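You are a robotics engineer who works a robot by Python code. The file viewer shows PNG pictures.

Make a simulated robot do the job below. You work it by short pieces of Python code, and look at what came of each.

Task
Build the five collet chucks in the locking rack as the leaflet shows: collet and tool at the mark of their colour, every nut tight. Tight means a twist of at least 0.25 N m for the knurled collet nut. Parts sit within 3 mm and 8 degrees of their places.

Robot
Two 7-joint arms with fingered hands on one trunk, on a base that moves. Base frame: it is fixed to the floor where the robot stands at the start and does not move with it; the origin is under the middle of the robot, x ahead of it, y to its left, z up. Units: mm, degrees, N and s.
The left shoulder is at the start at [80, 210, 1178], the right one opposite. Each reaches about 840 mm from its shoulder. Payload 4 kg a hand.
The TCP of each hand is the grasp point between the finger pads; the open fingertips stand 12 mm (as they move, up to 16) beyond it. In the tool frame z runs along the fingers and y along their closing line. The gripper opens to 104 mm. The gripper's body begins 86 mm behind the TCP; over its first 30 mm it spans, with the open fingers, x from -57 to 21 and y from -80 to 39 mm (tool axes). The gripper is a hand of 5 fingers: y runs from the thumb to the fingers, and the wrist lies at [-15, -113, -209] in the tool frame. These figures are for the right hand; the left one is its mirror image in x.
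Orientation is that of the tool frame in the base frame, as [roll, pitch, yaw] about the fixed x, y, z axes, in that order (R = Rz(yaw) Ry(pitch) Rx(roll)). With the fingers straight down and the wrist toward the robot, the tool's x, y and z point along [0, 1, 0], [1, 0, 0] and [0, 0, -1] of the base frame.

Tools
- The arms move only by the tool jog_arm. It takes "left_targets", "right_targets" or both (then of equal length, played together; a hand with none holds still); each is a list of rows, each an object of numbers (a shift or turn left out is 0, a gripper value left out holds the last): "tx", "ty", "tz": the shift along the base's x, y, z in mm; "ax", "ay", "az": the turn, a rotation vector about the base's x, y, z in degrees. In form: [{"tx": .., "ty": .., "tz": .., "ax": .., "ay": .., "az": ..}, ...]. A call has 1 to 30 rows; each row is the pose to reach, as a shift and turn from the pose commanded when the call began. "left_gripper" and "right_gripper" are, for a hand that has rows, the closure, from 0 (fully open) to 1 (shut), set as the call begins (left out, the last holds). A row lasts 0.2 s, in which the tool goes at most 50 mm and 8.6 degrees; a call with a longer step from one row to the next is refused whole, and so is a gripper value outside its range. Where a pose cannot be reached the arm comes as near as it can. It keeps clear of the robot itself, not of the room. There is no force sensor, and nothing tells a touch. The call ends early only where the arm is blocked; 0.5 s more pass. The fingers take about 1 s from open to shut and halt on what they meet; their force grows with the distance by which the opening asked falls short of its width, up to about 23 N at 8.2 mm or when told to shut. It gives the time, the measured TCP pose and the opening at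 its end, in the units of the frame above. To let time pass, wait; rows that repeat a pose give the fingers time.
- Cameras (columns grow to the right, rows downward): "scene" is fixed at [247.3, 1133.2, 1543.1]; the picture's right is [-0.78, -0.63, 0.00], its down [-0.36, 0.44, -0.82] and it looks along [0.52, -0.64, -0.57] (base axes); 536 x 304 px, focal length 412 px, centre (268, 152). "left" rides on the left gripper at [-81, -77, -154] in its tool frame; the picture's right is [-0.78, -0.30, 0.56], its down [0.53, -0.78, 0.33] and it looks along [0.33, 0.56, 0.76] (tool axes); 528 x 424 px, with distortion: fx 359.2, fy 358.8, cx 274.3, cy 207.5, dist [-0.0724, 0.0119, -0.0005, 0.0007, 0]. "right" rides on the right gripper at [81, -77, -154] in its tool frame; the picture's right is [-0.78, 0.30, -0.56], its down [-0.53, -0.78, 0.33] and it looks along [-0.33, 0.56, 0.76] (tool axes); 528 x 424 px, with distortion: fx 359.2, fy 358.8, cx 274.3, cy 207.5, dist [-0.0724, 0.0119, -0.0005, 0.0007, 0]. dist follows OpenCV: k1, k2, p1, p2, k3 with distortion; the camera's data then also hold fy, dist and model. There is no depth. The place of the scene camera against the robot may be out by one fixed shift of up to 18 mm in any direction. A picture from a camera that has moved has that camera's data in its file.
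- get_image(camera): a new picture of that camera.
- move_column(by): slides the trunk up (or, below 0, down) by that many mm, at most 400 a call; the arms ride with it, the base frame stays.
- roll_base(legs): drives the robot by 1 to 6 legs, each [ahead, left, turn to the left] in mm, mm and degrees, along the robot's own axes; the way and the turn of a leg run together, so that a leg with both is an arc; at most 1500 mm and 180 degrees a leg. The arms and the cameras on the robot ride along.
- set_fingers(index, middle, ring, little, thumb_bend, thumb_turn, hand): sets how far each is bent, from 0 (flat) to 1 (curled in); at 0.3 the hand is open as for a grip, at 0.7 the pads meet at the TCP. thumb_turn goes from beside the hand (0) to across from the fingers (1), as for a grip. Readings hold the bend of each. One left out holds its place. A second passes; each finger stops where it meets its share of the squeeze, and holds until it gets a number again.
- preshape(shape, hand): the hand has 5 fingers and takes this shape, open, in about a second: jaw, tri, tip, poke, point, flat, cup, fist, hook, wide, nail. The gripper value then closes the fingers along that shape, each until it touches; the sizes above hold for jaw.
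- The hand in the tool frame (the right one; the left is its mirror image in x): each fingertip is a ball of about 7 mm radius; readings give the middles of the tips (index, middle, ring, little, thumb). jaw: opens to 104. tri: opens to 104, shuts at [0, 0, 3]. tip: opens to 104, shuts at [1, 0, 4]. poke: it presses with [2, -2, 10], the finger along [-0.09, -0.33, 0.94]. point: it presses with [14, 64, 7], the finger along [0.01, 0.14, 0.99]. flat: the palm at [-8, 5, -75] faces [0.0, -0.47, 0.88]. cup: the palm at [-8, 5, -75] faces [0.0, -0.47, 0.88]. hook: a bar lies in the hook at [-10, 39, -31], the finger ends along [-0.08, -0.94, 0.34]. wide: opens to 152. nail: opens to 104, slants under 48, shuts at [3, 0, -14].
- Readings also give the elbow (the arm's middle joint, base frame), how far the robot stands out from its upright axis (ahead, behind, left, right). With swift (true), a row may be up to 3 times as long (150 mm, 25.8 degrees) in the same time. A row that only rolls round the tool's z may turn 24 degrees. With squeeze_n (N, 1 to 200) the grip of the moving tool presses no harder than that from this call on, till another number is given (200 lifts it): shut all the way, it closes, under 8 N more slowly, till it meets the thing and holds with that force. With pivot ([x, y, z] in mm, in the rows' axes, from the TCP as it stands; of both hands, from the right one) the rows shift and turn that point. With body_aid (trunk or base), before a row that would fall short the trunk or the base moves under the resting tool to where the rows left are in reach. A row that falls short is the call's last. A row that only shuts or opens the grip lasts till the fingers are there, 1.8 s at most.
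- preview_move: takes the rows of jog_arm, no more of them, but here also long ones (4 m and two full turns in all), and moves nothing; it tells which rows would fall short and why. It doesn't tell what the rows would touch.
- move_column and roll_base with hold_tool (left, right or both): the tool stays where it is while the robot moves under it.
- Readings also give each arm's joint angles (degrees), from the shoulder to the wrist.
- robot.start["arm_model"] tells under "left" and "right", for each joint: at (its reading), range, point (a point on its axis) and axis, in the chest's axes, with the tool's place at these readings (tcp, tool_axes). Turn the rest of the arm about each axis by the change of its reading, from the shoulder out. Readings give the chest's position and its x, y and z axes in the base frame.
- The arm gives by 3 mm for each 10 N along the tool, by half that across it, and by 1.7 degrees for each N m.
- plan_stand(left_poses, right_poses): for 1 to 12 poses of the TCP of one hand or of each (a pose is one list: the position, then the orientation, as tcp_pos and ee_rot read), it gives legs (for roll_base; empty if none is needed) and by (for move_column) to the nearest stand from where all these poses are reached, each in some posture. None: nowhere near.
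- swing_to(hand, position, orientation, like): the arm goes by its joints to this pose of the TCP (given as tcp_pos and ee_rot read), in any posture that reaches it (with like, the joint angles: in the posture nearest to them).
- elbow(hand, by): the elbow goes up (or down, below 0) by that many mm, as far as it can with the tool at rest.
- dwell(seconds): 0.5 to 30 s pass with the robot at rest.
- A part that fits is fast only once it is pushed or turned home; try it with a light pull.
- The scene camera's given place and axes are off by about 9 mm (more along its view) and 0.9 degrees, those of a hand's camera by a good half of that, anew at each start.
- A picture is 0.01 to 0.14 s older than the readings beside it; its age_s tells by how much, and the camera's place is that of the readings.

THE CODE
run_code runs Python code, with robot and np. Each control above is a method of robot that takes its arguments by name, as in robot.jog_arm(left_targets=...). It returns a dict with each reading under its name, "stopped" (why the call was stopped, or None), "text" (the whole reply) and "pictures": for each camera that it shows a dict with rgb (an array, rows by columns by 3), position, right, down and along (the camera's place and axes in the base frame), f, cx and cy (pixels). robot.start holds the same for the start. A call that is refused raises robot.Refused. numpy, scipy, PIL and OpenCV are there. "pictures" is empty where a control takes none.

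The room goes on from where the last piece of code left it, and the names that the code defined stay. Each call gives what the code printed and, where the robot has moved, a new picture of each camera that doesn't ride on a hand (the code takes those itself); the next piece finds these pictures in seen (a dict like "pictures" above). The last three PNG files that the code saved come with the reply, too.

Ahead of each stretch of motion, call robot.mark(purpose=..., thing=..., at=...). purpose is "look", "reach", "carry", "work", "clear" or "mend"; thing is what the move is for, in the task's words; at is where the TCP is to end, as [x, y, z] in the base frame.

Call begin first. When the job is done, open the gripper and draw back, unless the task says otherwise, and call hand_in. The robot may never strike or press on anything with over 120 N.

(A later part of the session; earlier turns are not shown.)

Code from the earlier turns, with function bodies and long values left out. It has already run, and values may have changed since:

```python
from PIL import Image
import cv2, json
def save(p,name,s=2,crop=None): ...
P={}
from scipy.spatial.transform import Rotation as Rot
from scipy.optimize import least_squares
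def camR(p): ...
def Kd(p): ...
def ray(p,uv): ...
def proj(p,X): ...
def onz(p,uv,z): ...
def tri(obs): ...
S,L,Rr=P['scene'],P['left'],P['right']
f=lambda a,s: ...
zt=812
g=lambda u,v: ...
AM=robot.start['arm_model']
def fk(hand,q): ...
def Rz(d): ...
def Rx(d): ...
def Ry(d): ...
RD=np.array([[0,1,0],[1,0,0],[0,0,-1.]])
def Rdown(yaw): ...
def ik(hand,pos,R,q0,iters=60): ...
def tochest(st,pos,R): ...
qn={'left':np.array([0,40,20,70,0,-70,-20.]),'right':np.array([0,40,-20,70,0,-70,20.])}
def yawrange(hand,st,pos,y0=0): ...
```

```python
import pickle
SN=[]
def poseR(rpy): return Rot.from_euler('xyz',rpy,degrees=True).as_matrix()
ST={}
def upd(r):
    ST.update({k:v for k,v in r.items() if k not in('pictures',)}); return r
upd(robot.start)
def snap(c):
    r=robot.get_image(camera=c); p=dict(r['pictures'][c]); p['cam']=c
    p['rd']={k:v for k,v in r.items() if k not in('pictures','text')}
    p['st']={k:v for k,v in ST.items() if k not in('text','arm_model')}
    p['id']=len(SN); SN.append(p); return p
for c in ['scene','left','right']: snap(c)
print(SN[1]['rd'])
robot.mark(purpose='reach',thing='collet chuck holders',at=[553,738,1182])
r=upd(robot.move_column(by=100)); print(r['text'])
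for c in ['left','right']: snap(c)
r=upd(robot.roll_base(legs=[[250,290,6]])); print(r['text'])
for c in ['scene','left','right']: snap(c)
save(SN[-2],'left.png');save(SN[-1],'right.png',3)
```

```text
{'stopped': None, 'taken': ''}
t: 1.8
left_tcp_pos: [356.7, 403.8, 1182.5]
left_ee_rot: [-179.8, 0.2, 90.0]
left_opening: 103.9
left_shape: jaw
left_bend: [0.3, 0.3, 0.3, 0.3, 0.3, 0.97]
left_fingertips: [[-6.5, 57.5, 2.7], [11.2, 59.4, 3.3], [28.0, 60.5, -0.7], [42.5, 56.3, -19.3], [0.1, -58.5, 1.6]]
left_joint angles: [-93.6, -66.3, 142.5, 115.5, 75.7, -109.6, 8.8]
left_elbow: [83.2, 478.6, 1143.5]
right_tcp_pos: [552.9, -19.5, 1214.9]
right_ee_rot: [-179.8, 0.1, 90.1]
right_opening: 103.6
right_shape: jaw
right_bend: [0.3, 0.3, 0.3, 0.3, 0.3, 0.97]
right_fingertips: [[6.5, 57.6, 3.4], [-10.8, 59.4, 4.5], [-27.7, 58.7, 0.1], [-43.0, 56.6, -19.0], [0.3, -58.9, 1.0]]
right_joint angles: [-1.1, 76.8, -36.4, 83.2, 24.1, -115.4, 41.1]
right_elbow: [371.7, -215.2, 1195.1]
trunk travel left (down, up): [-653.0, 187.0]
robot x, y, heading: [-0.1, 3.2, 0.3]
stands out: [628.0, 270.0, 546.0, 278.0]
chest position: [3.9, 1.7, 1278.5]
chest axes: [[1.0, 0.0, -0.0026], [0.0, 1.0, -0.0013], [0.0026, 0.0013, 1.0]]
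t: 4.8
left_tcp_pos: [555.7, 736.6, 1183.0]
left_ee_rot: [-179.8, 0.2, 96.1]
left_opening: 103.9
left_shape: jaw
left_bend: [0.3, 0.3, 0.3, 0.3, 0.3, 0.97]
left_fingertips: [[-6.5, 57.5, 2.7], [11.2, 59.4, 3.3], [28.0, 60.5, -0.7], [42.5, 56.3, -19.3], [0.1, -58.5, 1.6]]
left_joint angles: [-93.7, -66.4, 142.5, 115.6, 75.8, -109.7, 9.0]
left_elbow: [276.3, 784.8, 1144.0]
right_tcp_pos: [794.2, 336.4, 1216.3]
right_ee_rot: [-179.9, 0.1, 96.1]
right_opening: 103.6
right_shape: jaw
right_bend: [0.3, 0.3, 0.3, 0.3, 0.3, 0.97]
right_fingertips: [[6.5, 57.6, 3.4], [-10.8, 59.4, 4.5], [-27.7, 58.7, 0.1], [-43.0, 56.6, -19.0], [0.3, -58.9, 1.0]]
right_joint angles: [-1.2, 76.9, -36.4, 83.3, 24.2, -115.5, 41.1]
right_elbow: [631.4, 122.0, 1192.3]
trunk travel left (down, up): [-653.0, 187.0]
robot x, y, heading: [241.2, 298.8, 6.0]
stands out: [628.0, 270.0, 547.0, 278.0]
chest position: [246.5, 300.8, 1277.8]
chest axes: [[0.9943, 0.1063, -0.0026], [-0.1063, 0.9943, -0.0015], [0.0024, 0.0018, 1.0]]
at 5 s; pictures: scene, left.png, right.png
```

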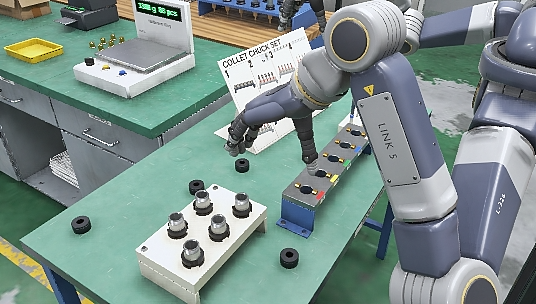

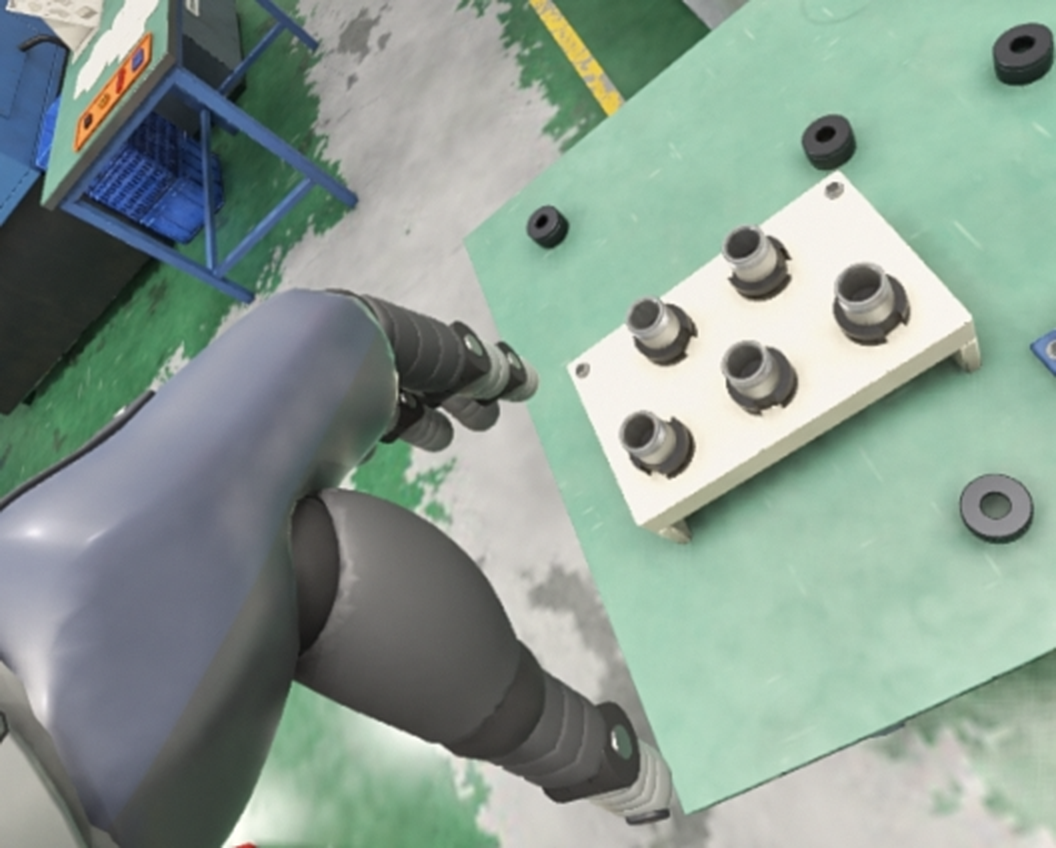

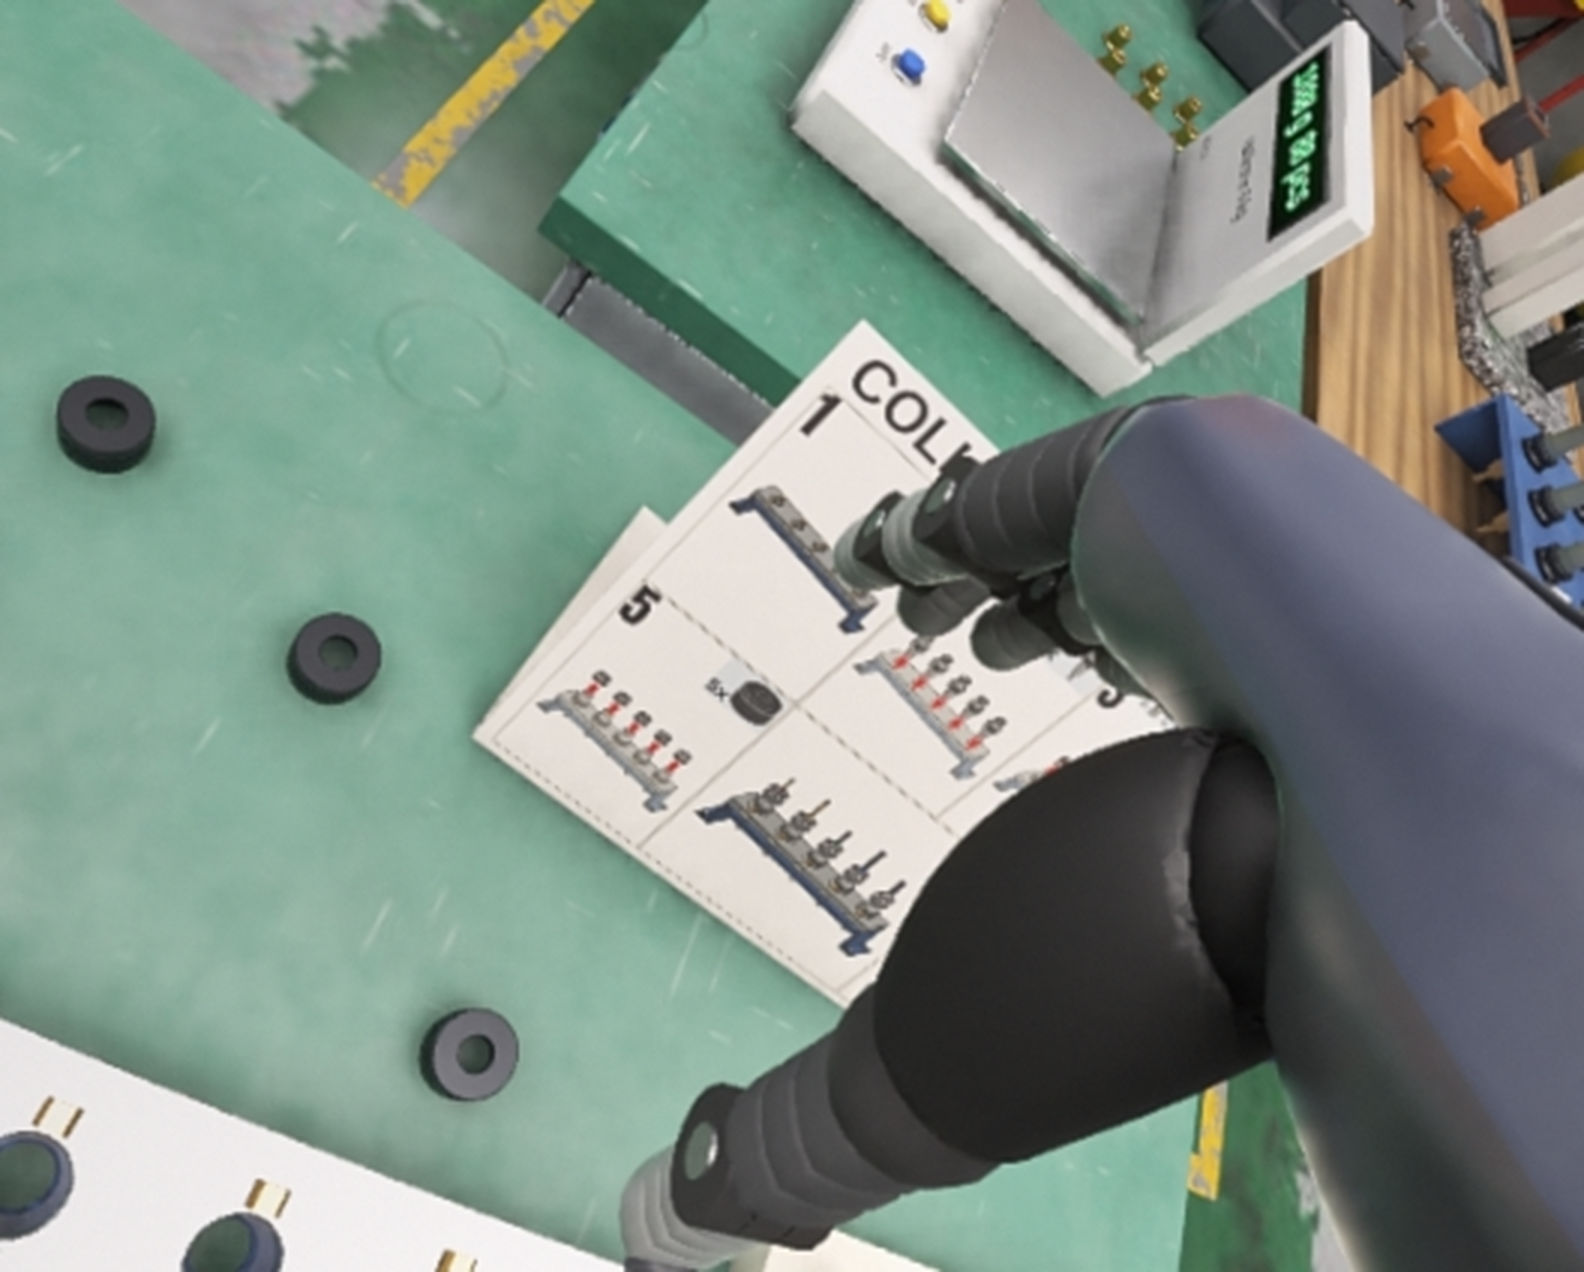

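```python
print([(p['id'],p['cam']) for p in SN])
save(SN[6],'a.png',6,(270,70,528,290))
save(SN[3],'b.png',3);save(SN[4],'c.png',3)
```

```text
[(0, 'scene'), (1, 'left'), (2, 'right'), (3, 'left'), (4, 'right'), (5, 'scene'), (6, 'left'), (7, 'right')]
at 5 s; pictures: a.png, b.png, c.png
```

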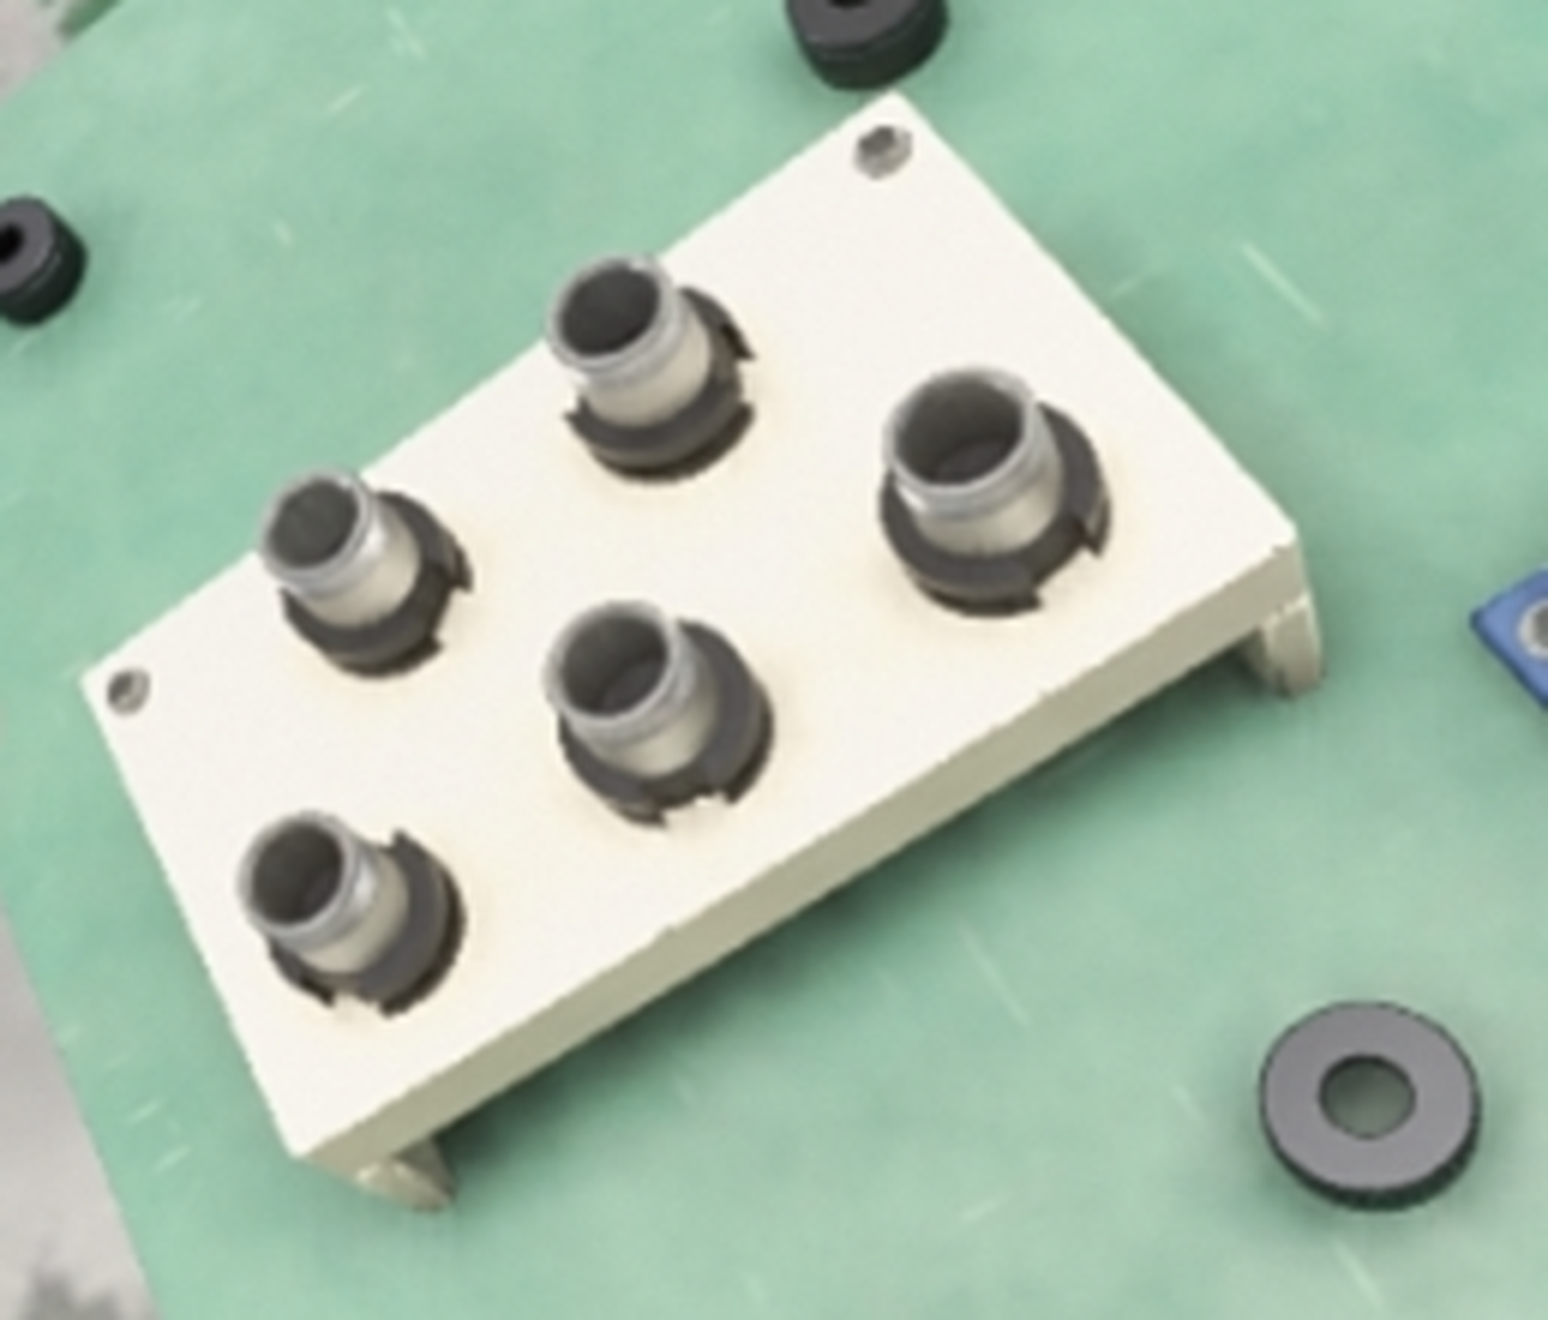

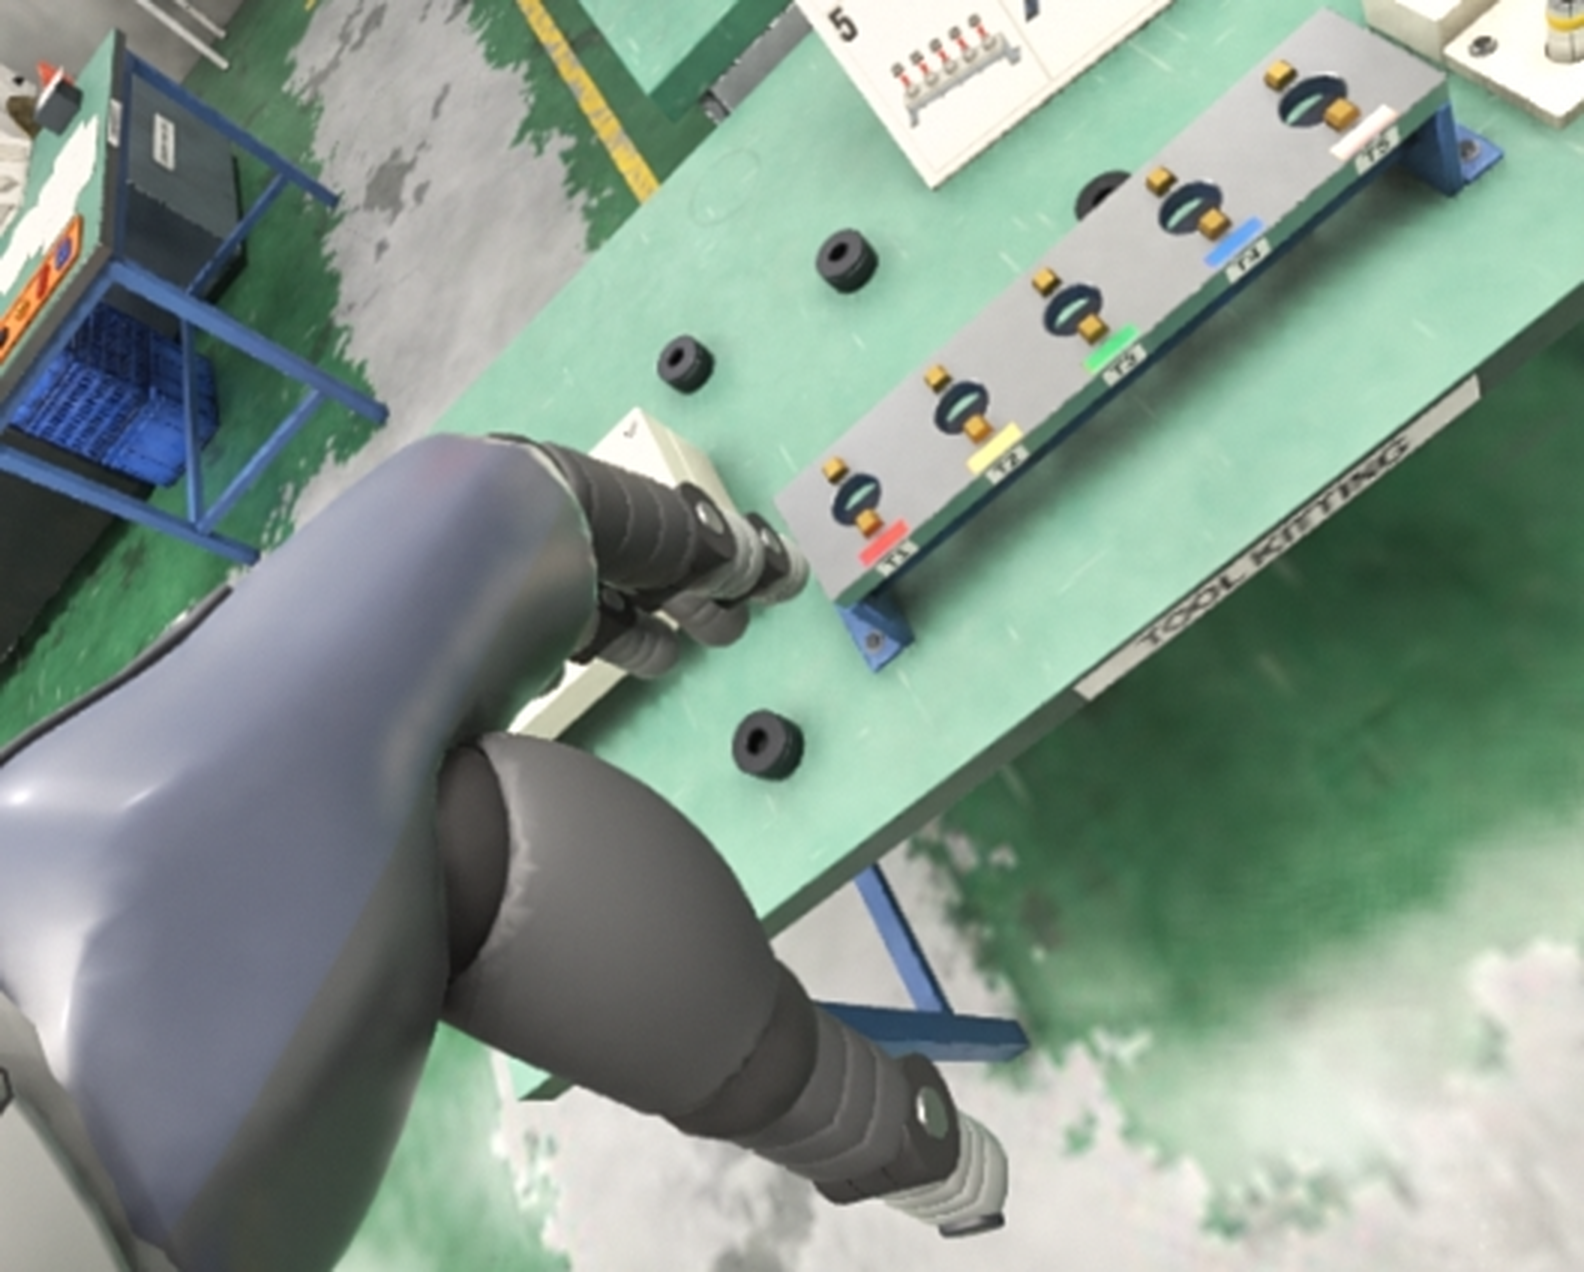

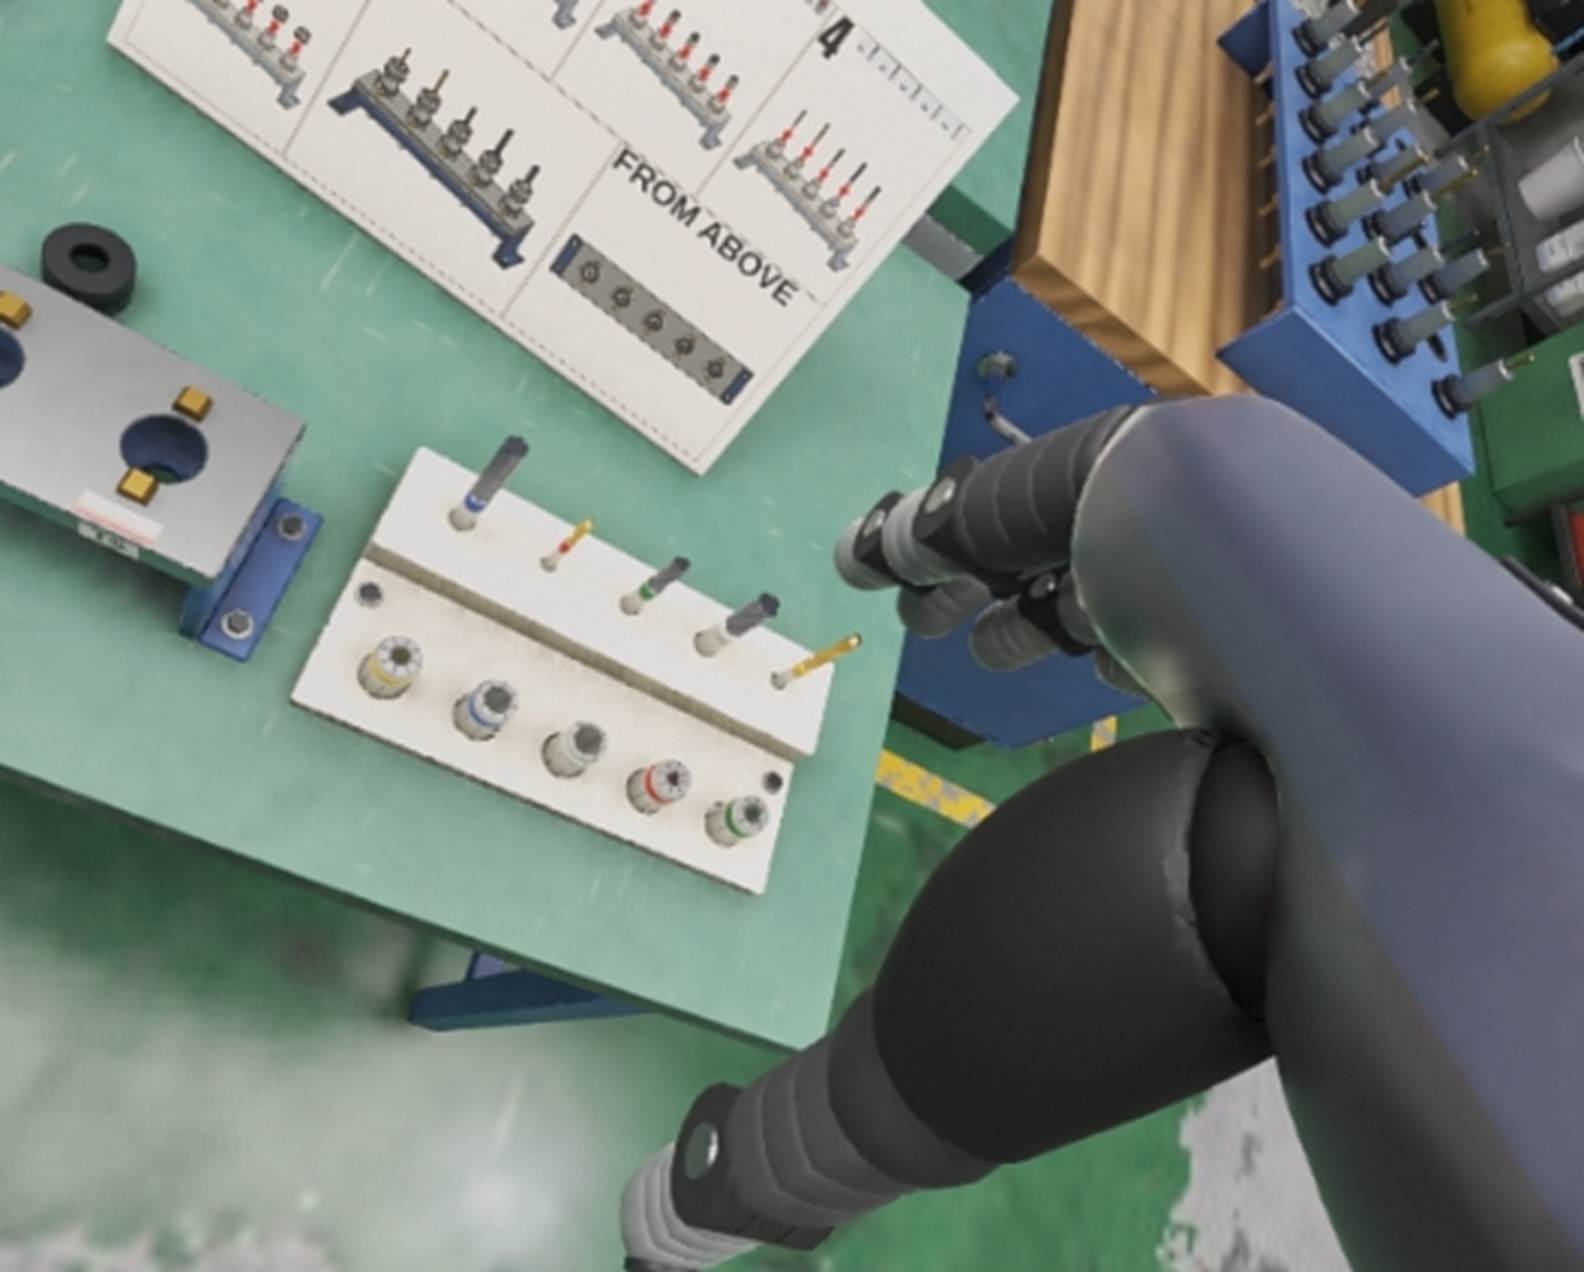

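```python
OBS=[]
def ob(i,s,off,**d):
    for k,v in d.items(): OBS.append((i,k,(off[0]+v[0]/s,off[1]+v[1]/s)))
ob(0,9,(125,170),sA=(800,122),sB=(1280,337),sC=(622,1035),sD=(92,718),h1=(1050,240),h2=(692,218),h3=(840,440),h4=(455,422),h5=(595,675),nB=(643,127),nD=(1480,762))
ob(0,10,(270,65),rFL=(123,1287),rNL=(440,1420),rFR=(793,580),rNR=(1050,660),T1=(365,1245),T2=(507,1082),T3=(637,936),T4=(753,803),T5=(860,680),nE=(392,879),lfR=(617,397),cbNR=(1378,440),tbNR=(1157,322))
ob(0,3,(0,0),nA=(726,486),nC=(243,662),lfL=(769,461),lfTL=(653,184),lfTR=(909,81),tFL=(60,720),tNR=(1297,333),oT=(457,389))
ob(1,5,(90,0),nA=(812,277),nB=(528,483),nC=(127,700),nD=(632,1163),sA=(440,559),rFL=(658,708),T1=(801,697),T2=(996,517),T3=(1202,324),T4=(1423,121),lfL=(988,162))
ob(2,2,(0,0),nE=(66,81),T5=(126,217),rFR=(236,204),lfR=(521,268))
ob(2,5,(100,95),tbFL=(303,113),cbNL=(54,580),cbNR=(938,972),tbNR=(1027,710),cY=(268,497),cB=(451,584),cW=(626,666),cR=(783,748),cG=(926,818))
ob(3,3,(0,0),nA=(838,252),nB=(676,358),nD=(758,738),sA=(638,407),rFL=(774,499),rNL=(833,600),rFR=(1326,9),rNR=(1447,74),T1=(857,499),T2=(961,407),T3=(1073,309),T4=(1190,207),T5=(1313,101),lfL=(933,188),oT=(648,93))
ob(4,3,(0,0),nE=(90,257),T5=(164,449),rFR=(305,424),rNR=(212,581),lfR=(702,475),lfL=(107,41),lfTR=(1019,98),tbFL=(421,447),cbNL=(290,699),cbNR=(762,893),tbNR=(813,754),cY=(400,654),cB=(498,697),cW=(589,738),cR=(673,777),cG=(752,815))
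ob(6,6,(270,70),sA=(897,90),sB=(1298,527),sC=(298,1158),sD=(80,680),h1=(959,431),h2=(609,309),h3=(613,661),h4=(313,520),h5=(296,873),nD=(1367,1096))
ob(6,2,(0,0),nA=(1022,45),nB=(826,135),nC=(542,222),tFL=(464,241))
ob(7,3,(0,0),nB=(105,411),nA=(338,652),nE=(475,1054),lfL=(472,738),lfTL=(863,319),oT=(562,194),T2=(21,1183))
CAL={'scene':np.zeros(6),'left':np.zeros(6),'right':np.zeros(6)}
def corr(p,cal=None,dp=None):
    c=(cal or CAL)[p['cam']]; R=camR(p); pos=np.array(p['position'],float)+R@c[:3]
    R=R@Rot.from_rotvec(np.radians(c[3:])).as_matrix()
    if dp is None: dp=p.get('dp')
    if dp is not None:
        pos=pos+dp[:3]; R=Rot.from_rotvec(np.radians(dp[3:])).as_matrix()@R
    q=dict(p); q.update(position=pos,right=R[:,0],down=R[:,1],along=R[:,2]); return q
def fproj(pos,R,p,X):
    Xc=(np.atleast_2d(X)-pos)@R; x=Xc[:,0]/Xc[:,2];y=Xc[:,1]/Xc[:,2]
    K,d=Kd(p); r2=x*x+y*y; k=1+d[0]*r2+d[1]*r2*r2
    xd=x*k+2*d[2]*x*y+d[3]*(r2+2*x*x); yd=y*k+d[2]*(r2+2*y*y)+2*d[3]*x*y
    return np.c_[K[0,0]*xd+K[0,2],K[1,1]*yd+K[1,2]]
def proj(p,X): return fproj(np.array(p['position']),camR(p),p,np.array(X,float))
PT={}
LEVEL=[['sA','sB','sC','sD'],['rFL','rNL','rFR','rNR','T1','T2','T3','T4','T5'],['nA','nB','nC','nD','nE'],['h1','h2','h3','h4','h5'],['cY','cB','cW','cR','cG'],['tFL','tNR']]
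def BA(verbose=True):
    names=sorted({k for i,k,uv in OBS if sum(1 for o in OBS if o[1]==k)>1})
    ids=sorted({i for i,k,uv in OBS})
    for k in names:
        if k not in PT: PT[k]=tri([(corr(SN[i]),uv) for i,kk,uv in OBS if kk==k])[0]
    by={i:[(names.index(k),uv) for ii,k,uv in OBS if ii==i and k in names] for i in ids}
    x0=np.r_[CAL['scene'],CAL['left'],CAL['right'],np.zeros(6*len(ids)),np.concatenate([PT[k] for k in names])]
    def res(x,det=False):
        cal={'scene':x[:6],'left':x[6:12],'right':x[12:18]}; X=x[18+6*len(ids):].reshape(-1,3); out=[];D={}
        for n,i in enumerate(ids):
            dp=x[18+6*n:24+6*n]; q=corr(SN[i],cal,dp)
            e=proj(q,X[[a for a,_ in by[i]]])-np.array([u for _,u in by[i]]); out.append(e.ravel()/0.4); D[i]=e
            out.append(dp/np.array([.5,.5,.5,.07,.07,.07])*(100 if SN[i]['cam']=='scene' else 1))
        out+= [x[:6]/np.array([12,12,12,.7,.7,.7]),x[6:12]/np.array([3,3,3,.4,.4,.4]),x[12:18]/np.array([3,3,3,.4,.4,.4])]
        for g in LEVEL:
            z=np.array([X[names.index(k),2] for k in g if k in names]); out.append((z-z.mean())/0.2)
        return D if det else np.concatenate(out)
    s=least_squares(res,x0,loss='soft_l1',x_scale='jac',max_nfev=40); x=s.x
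    CAL.update(scene=x[:6],left=x[6:12],right=x[12:18])
    X=x[18+6*len(ids):].reshape(-1,3)
    for k,v in zip(names,X): PT[k]=v
    D=res(x,True)
    sd=np.sqrt(np.diag(np.linalg.inv(s.jac.T@s.jac)))
    for n,i in enumerate(ids):
        SN[i]['dp']=x[18+6*n:24+6*n]
        if verbose: print(i,SN[i]['cam'],'rms',np.sqrt((D[i]**2).mean()).round(2),SN[i]['dp'],[(names[a],e.round(1).tolist()) for (a,_),e in zip(by[i],D[i]) if np.abs(e).max()>1])
    print(CAL,'sd',sd[:18])
BA()
for k,v in PT.items(): print(k,v)
```

```text
0 scene rms 0.32 [ 0. -0. -0.  0.  0.  0.] [('oT', [-0.4, -1.4])]
1 left rms 0.2 [ 0.2  -0.2   0.08 -0.03 -0.07  0.01] []
2 right rms 0.14 [ 0.06 -0.01 -0.34  0.01  0.02 -0.01] []
3 left rms 0.24 [-0.1   0.1   0.    0.02  0.03 -0.  ] []
4 right rms 0.21 [-0.1   0.15  0.33  0.03 -0.02  0.02] []
6 left rms 0.15 [-0.16  0.08 -0.02  0.01  0.03 -0.01] []
7 right rms 0.19 [ 0.1  -0.14 -0.06 -0.06 -0.   -0.02] []
{'scene': array([-1.78,  0.96,  3.2 , -0.45,  0.12, -0.59]), 'left': array([-1.33,  1.15, -6.97, -0.12, -0.05,  0.31]), 'right': array([-0.48, -0.33,  6.71, -0.55,  0.12, -0.21])} sd [3.94 4.3  4.54 0.17 0.17 0.14 2.78 2.58 4.97 0.17 0.13 0.13 2.66 2.55 5.35 0.21 0.23 0.14]
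T1 [662.06 473.46 886.86]
T2 [671.52 396.17 886.81]
T3 [680.42 319.18 886.84]
T4 [689.5  242.12 886.82]
T5 [698.37 165.23 886.82]
cB [698.06 -17.56 843.27]
cG [ 714.95 -173.96  843.27]
cR [ 709.69 -122.26  843.27]
cW [704.78 -70.08 843.27]
cY [691.27  33.94 843.27]
cbNL [651.82  65.15 821.94]
cbNR [ 688.67 -211.96  812.59]
h1 [734.58 626.49 926.73]
h2 [808.83 677.72 926.72]
h3 [724.76 710.01 926.73]
h4 [799.36 761.97 926.69]
h5 [714.43 794.74 926.71]
lfL [927.62 349.01 805.92]
lfR [921.06 -67.92 807.48]
lfTL [1077.68  348.19 1066.77]
lfTR [1071.29  -70.22 1064.31]
nA [915.66 429.48 826.1 ]
nB [942.91 583.51 826.13]
nC [1052.01  858.66  826.13]
nD [602.38 617.86 826.12]
nE [792.96 264.2  826.09]
oT [1226.72  507.44  853.79]
rFL [699.89 521.44 886.84]
rFR [746.09 127.57 886.82]
rNL [613.48 510.66 886.79]
rNR [659.49 117.36 886.85]
sA [857.06 596.35 881.44]
sB [701.86 577.11 881.43]
sC [669.28 833.49 881.41]
sD [826.96 853.4  881.45]
tFL [1131.87  975.31  801.13]
tbFL [801.66  81.85 836.29]
tbNR [ 773.53 -201.36  835.  ]
at 5 s; pictures: none, as the robot has not moved
```

```python
from scipy.ndimage import map_coordinates, gaussian_filter
from PIL import ImageDraw
def samp(p,uv,order=3):
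    im=np.asarray(p['rgb']).astype(float)
    return np.stack([map_coordinates(im[...,c],[uv[:,1]-.5,uv[:,0]-.5],order=order,mode='nearest') for c in range(3)],-1)
def ortho(p,c,half=35,n=350):
    q=corr(p); t=(np.arange(n)+.5)/n*2*half-half
    Y,X=np.meshgrid(-t,-t)  # up = +x, left = +y
    W=np.c_[X.ravel()+c[0],Y.ravel()+c[1],np.full(n*n,c[2])]
    return np.clip(samp(p,proj(q,W)),0,255).reshape(n,n,3).astype(np.uint8)
def circ(c,r,n=72,R=np.eye(3),a0=0,a1=360):
    a=np.radians(np.linspace(a0,a1,n)); return np.array(c)+np.c_[r*np.cos(a),r*np.sin(a),0*a]@R.T
def view(p,center,half=50,s=6,curves=(),gamma=1,q=None):
    q=q or corr(p); c=proj(q,center)[0] if len(center)==3 else np.array(center)
    hx,hy=(half,half) if np.isscalar(half) else half
    x0,y0=int(round(c[0]-hx)),int(round(c[1]-hy))
    a=np.asarray(p['rgb']).astype(float); a=(255*(a/255)**gamma).astype(np.uint8)
    im=Image.fromarray(a).crop((x0,y0,x0+2*hx,y0+2*hy)).resize((2*hx*s,2*hy*s),Image.BICUBIC)
    d=ImageDraw.Draw(im); cols=['red','cyan','yellow','magenta','lime','orange','blue','white']
    for k,C in enumerate(curves):
        uv=(proj(q,C)-[x0,y0])*s
        if len(uv)==1: d.ellipse([uv[0,0]-2,uv[0,1]-2,uv[0,0]+2,uv[0,1]+2],fill=cols[k%8])
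        else: d.line([tuple(u) for u in uv],fill=cols[k%8],width=1)
    d.text((2,2),f"#{p['id']} off({x0},{y0}) s{s}",fill='magenta')
    return im
def tile(ims,name,cols=3):
    ims=[Image.fromarray(i) if isinstance(i,np.ndarray) else i for i in ims]
    w=max(i.width for i in ims);h=max(i.height for i in ims);cols=min(cols,len(ims)); rows=-(-len(ims)//cols)
    o=Image.new('RGB',(w*cols,h*rows))
    for k,i in enumerate(ims): o.paste(i,(w*(k%cols),h*(k//cols)))
    o.save(name)
def hcur(c):
    x,y,z=c
    return [circ([x,y,z],16),circ([x,y,z],12.5),circ([x,y,881.4],23),circ([x,y,893],23),circ([x,y,893],16)]
tile([view(SN[i],PT[h]-[0,0,22],30,8,hcur(PT[h]),.7) for i in (6,0) for h in ('h1','h3','h5')],'a.png')
```

```text
at 5 s; pictures: a.png
```

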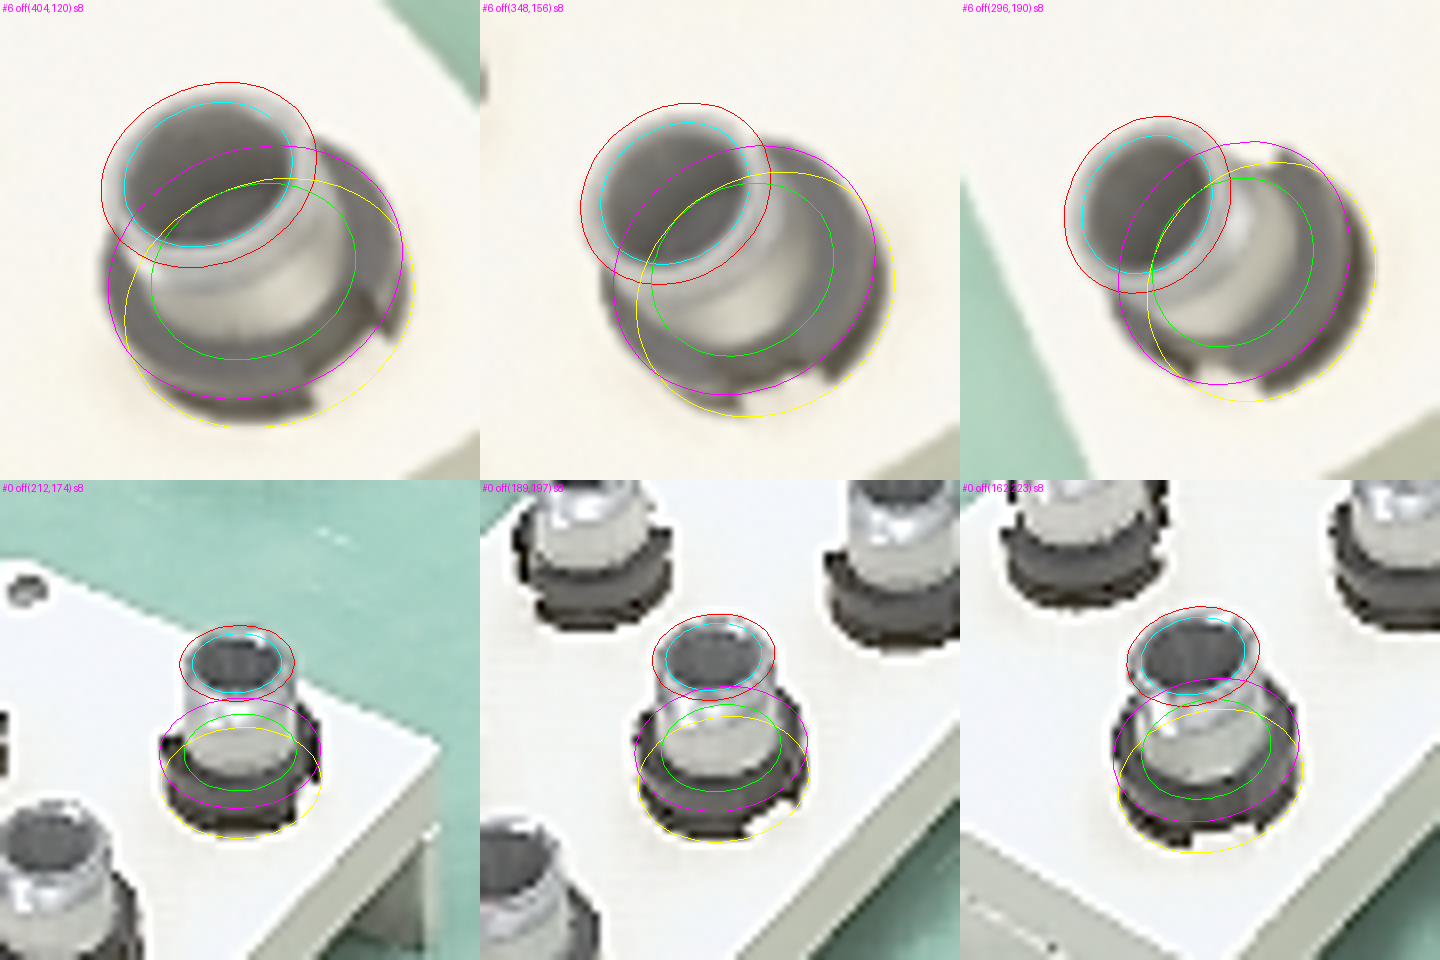

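```python
def orth_im(p,c,half=32,n=320,rs=(23,),ticks=True,gamma=.7):
    a=ortho(p,c,half,n); im=Image.fromarray((255*(a/255)**gamma).astype(np.uint8)); d=ImageDraw.Draw(im); k=n/2/half
    for r in rs: d.ellipse([n/2-r*k,n/2-r*k,n/2+r*k,n/2+r*k],outline='cyan')
    if ticks:
        for a in range(0,360,10):
            u,v=-np.sin(np.radians(a)),-np.cos(np.radians(a)); r0=rs[0]+1; r1=r0+(3 if a%30==0 else 1.5)
            d.line([n/2+u*r0*k,n/2+v*r0*k,n/2+u*r1*k,n/2+v*r1*k],fill='red')
            if a%30==0: d.text((n/2+u*(r1+2)*k-8,n/2+v*(r1+2)*k-5),str(a),fill='red')
    return im
H=['h1','h2','h3','h4','h5']
tile([orth_im(SN[i],[PT[h][0],PT[h][1],z]) for i,z in ((6,882),(6,898),(0,882),(0,898)) for h in H],'a.png',5)
```

```text
at 5 s; pictures: a.png
```

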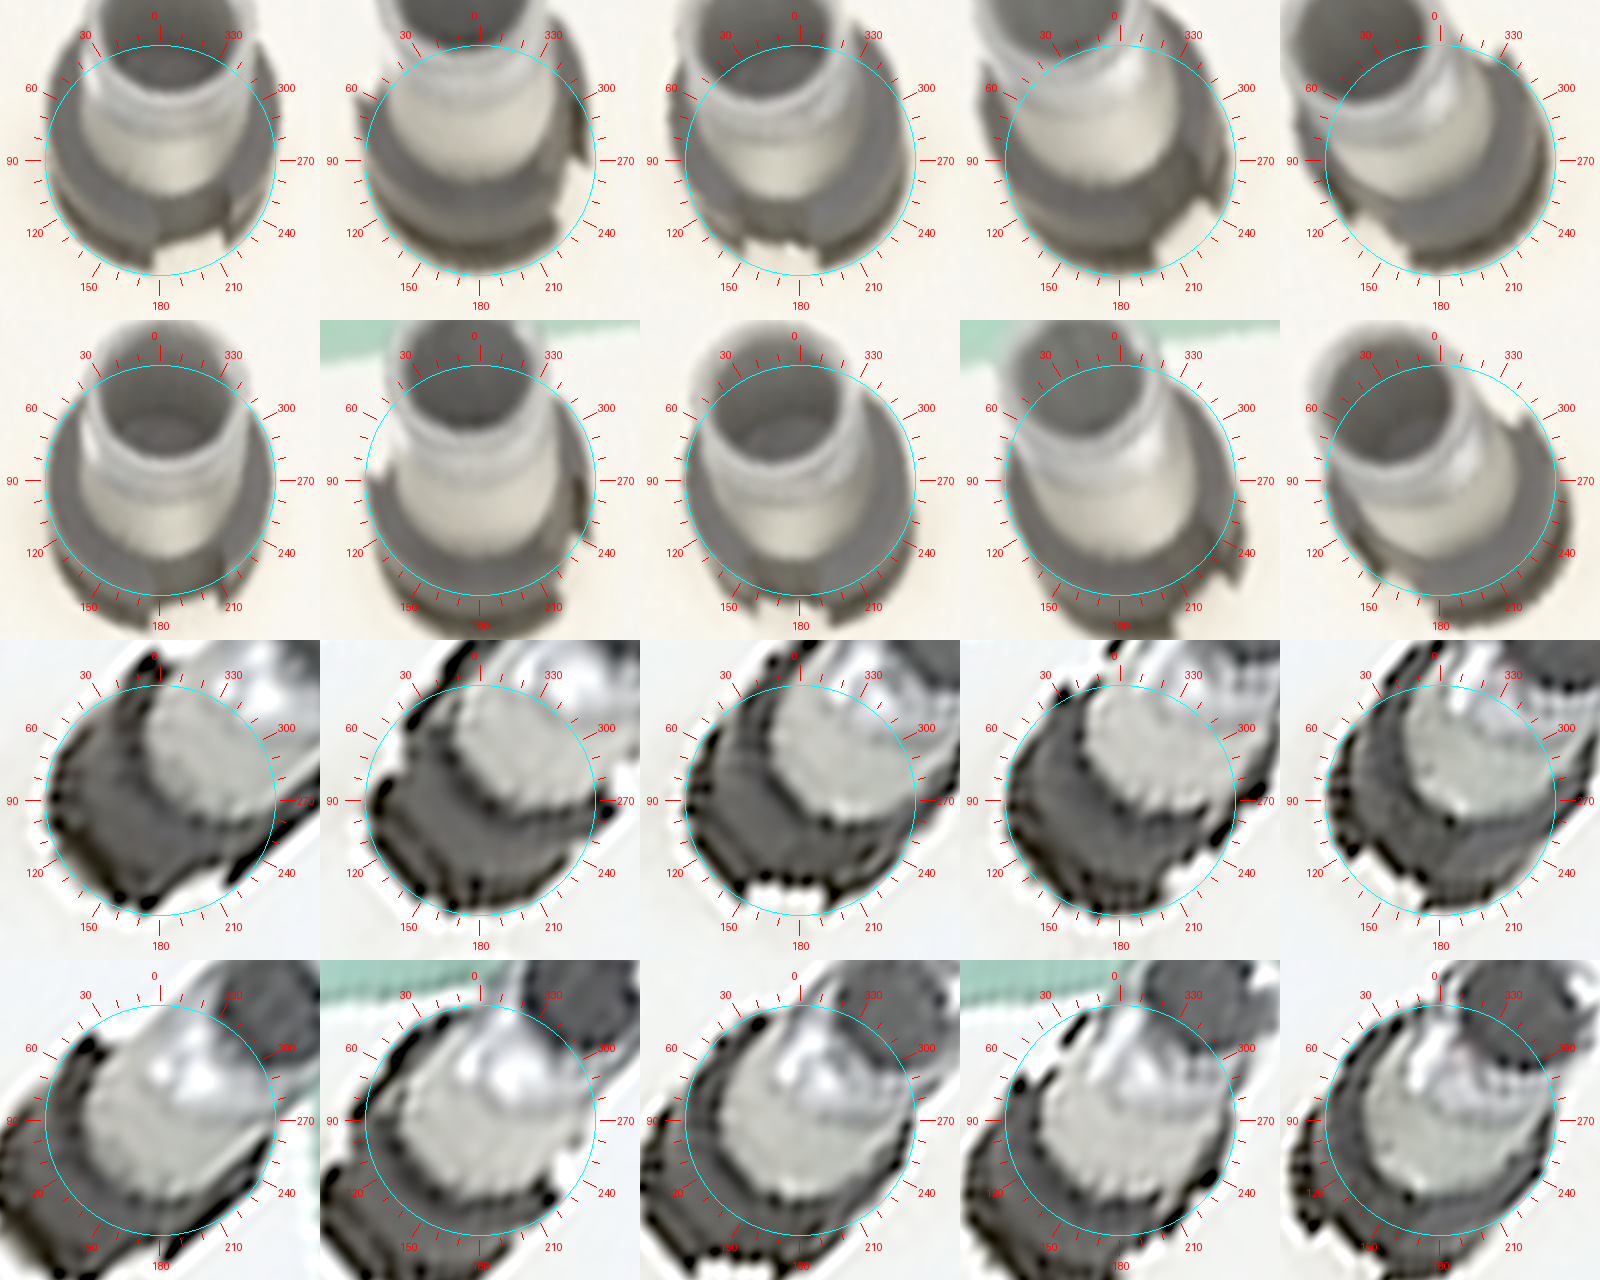

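```python
SLOT=dict(h1=18,h2=67,h3=-11,h4=41,h5=-37)
from scipy.spatial.transform import Slerp
def cur(h): return np.array(ST[h+'_tcp_pos'],float),poseR(ST[h+'_ee_rot'])
def rpy(R): return Rot.from_matrix(R).as_euler('xyz',degrees=True).tolist()
def yawof(R): return np.degrees(np.arctan2(R[1,1],R[0,1]))
def dense(p0,R0,wps,blend=25):
    Ps=[np.array(p0,float)];Rs=[R0]
    for w in wps:
        Ps.append(np.array(w[0],float)); Rs.append(Rs[-1] if w[1] is None else (Rdown(w[1]) if np.isscalar(w[1]) else w[1]))
    def seg(i,t):
        rv=Rot.from_matrix(Rs[i+1]@Rs[i].T).as_rotvec()
        return Ps[i]+(Ps[i+1]-Ps[i])*t, Rot.from_rotvec(rv*t).as_matrix()@Rs[i]
    Ln=[max(np.linalg.norm(Ps[i+1]-Ps[i]),1e-6) for i in range(len(wps))]
    out=[]
    for i in range(len(wps)):
        b0=0 if i==0 else min(blend,Ln[i]*.45,Ln[i-1]*.45); b1=0 if i==len(wps)-1 else min(blend,Ln[i]*.45,Ln[i+1]*.45)
        for t in np.linspace(b0/Ln[i],1-b1/Ln[i],40): out.append(seg(i,t))
        if b1>0.01:
            a,Ra=seg(i,1-b1/Ln[i]); c,Rc=seg(i+1,b1/Ln[i+1]); rv=Rot.from_matrix(Rc@Ra.T).as_rotvec()
            for t in np.linspace(0,1,14)[1:-1]: out.append(((1-t)**2*a+2*t*(1-t)*Ps[i+1]+t*t*c,Rot.from_rotvec(rv*t).as_matrix()@Ra))
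    return out
def mkrows(h,wps,v=40,w=7.5,n=None,blend=25,ease=True,start=None):
    p0,R0=start or cur(h); D=dense(p0,R0,wps,blend)
    Pp=np.array([d[0] for d in D]); Q=Rot.from_matrix(np.array([d[1] for d in D]))
    ds=np.maximum(np.linalg.norm(np.diff(Pp,axis=0),axis=1)/v,np.degrees((Q[1:]*Q[:-1].inv()).magnitude())/w)+1e-9
    s=np.r_[0,np.cumsum(ds)]
    def prof(N):
        wt=np.ones(N)
        if ease and N>=4: wt[0]=.5;wt[-1]=.35;wt[-2]=.75
        return wt
    N=max(1,int(np.ceil(s[-1]-1e-6)))
    while prof(N).sum()<s[-1]-1e-6: N+=1
    if n: N=max(N,n)
    u=np.minimum(np.cumsum(prof(N))/prof(N).sum()*s[-1],s[-1]); sl=Slerp(s,Q); rows=[]
    for x in u:
        p=np.array([np.interp(x,s,Pp[:,k]) for k in range(3)])-p0
        rv=np.degrees((sl(x)*Rot.from_matrix(R0).inv()).as_rotvec())
        rows.append(dict(zip(['tx','ty','tz','ax','ay','az'],[round(float(a),2) for a in np.r_[p,rv]])))
    return rows
def brief(h):
    p,R=cur(h); print(h,p,'yaw %.1f'%yawof(R),'z',R[:,2].round(3).tolist(),'open',ST[h+'_opening'],'q',np.round(ST[h+'_joint angles']).tolist())
def go(left=None,right=None,lg=None,rg=None,v=40,w=7.5,n=None,blend=25,quiet=False,ease=True,**kw):
    W={h:x for h,x in (('left',left),('right',right)) if x is not None}
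    N=max(len(mkrows(h,x,v,w,n,blend,ease)) for h,x in W.items())
    a={h+'_targets':mkrows(h,x,v,w,N,blend,ease) for h,x in W.items()}
    if lg is not None: a['left_gripper']=float(lg)
    if rg is not None: a['right_gripper']=float(rg)
    r=upd(robot.jog_arm(**a,**kw))
    if r['stopped']: print('STOPPED',r['stopped'])
    extra=[l for l in r['text'].split('\n') if not any(l.startswith(k+':') for k in r)]
    if extra: print(extra)
    if not quiet:
        for h in W: brief(h)
    return r
def prev(h,wps,**k): print(robot.preview_move(**{h+'_targets':mkrows(h,wps,**k)})['text'])
prev('left',[([700,626,1030],0),([735,626,915],0),([735,626,1020],0),([698,165,1020],-11)],v=50)
prev('right',[([680,-20,1040],30)])
```

```text
left hand would fall short: row 6, 7, 8, 9, 10, 11, 12, 13, 14, 15, 16, 17, 18, 19, 20 (row 6: joint 1, 2 at its end (1 is at the shoulder); short by 8.0 mm and 0.0 degrees; the last pose is in reach with the trunk moved by 100.0 mm; with body_aid the robot looks for a place from which the rows are in reach)
left fingertips at the last pose, as now bent (base frame): [[753.0, 147.0, 1018.0], [757.0, 164.0, 1017.0], [761.0, 180.0, 1021.0], [761.0, 195.0, 1040.0], [639.0, 175.0, 1018.0]]
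every row is in reach
right fingertips at the last pose, as now bent (base frame): [[726.0, 13.0, 1037.0], [735.0, -1.0, 1036.0], [744.0, -15.0, 1040.0], [749.0, -29.0, 1059.0], [628.0, -50.0, 1038.0]]
at 5 s; pictures: scene
```

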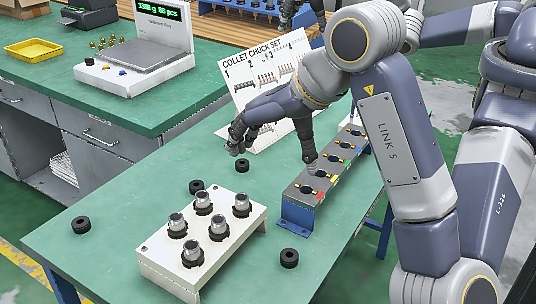

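```python
robot.mark(purpose='reach',thing='collets',at=[630,-80,1060])
go(right=[([630,-80,1060],25)],v=48)
r=upd(robot.preshape(shape='tri',hand='right')); print(r['right_fingertips'],r['right_bend'])
snap('right')
st=(246.5,300.8,1277.8,6.1)
q,ok=ik('left',*tochest(st,[700,650,1040],Rdown(5)),[15,25,26,95,10,-95,-35],100); print(q,ok)
robot.mark(purpose='reach',thing='first holder',at=[700,650,1040])
r=upd(robot.swing_to(hand='left',position=[700,650,1040],orientation=rpy(Rdown(5)),like=q.tolist())); print(r['stopped']); brief('left')
r=upd(robot.preshape(shape='tri',hand='left')); print(r['text'])
snap('left');snap('scene')
save(SN[-3],'right.png');save(SN[-2],'left.png'); print(len(SN))
```

```text
right [ 628.1  -81.8 1060.7] yaw 25.2 z [0.005, -0.002, -1.0] open 103.6 q [102.0, 47.0, -55.0, 112.0, 74.0, -98.0, -28.0]
[[8.0, 58.1, 2.7], [-8.7, 59.1, 3.8], [-25.3, -6.7, -53.3], [-35.7, -8.8, -57.5], [0.3, -58.9, 1.0]] [0.31, 0.3, 0.94, 0.93, 0.3, 0.97]
[   4.38   31.65   19.14  108.55    4.99 -104.79  -22.2 ] True
Traceback (most recent call last):
  File "code12", line 9, in <module>
    r=upd(robot.swing_to(hand='left',position=[700,650,1040],orientation=rpy(Rdown(5)),like=q.tolist())); print(r['stopped']); brief('left')
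          ~~~~~~~~~~~~~~^^^^^^^^^^^^^^^^^^^^^^^^^^^^^^^^^^^^^^^^^^^^^^^^^^^^^^^^^^^^^^^^^^^^^^^^^^^^^^^
Refused: it found no way there; nothing moved
at 9 s; pictures: scene
```

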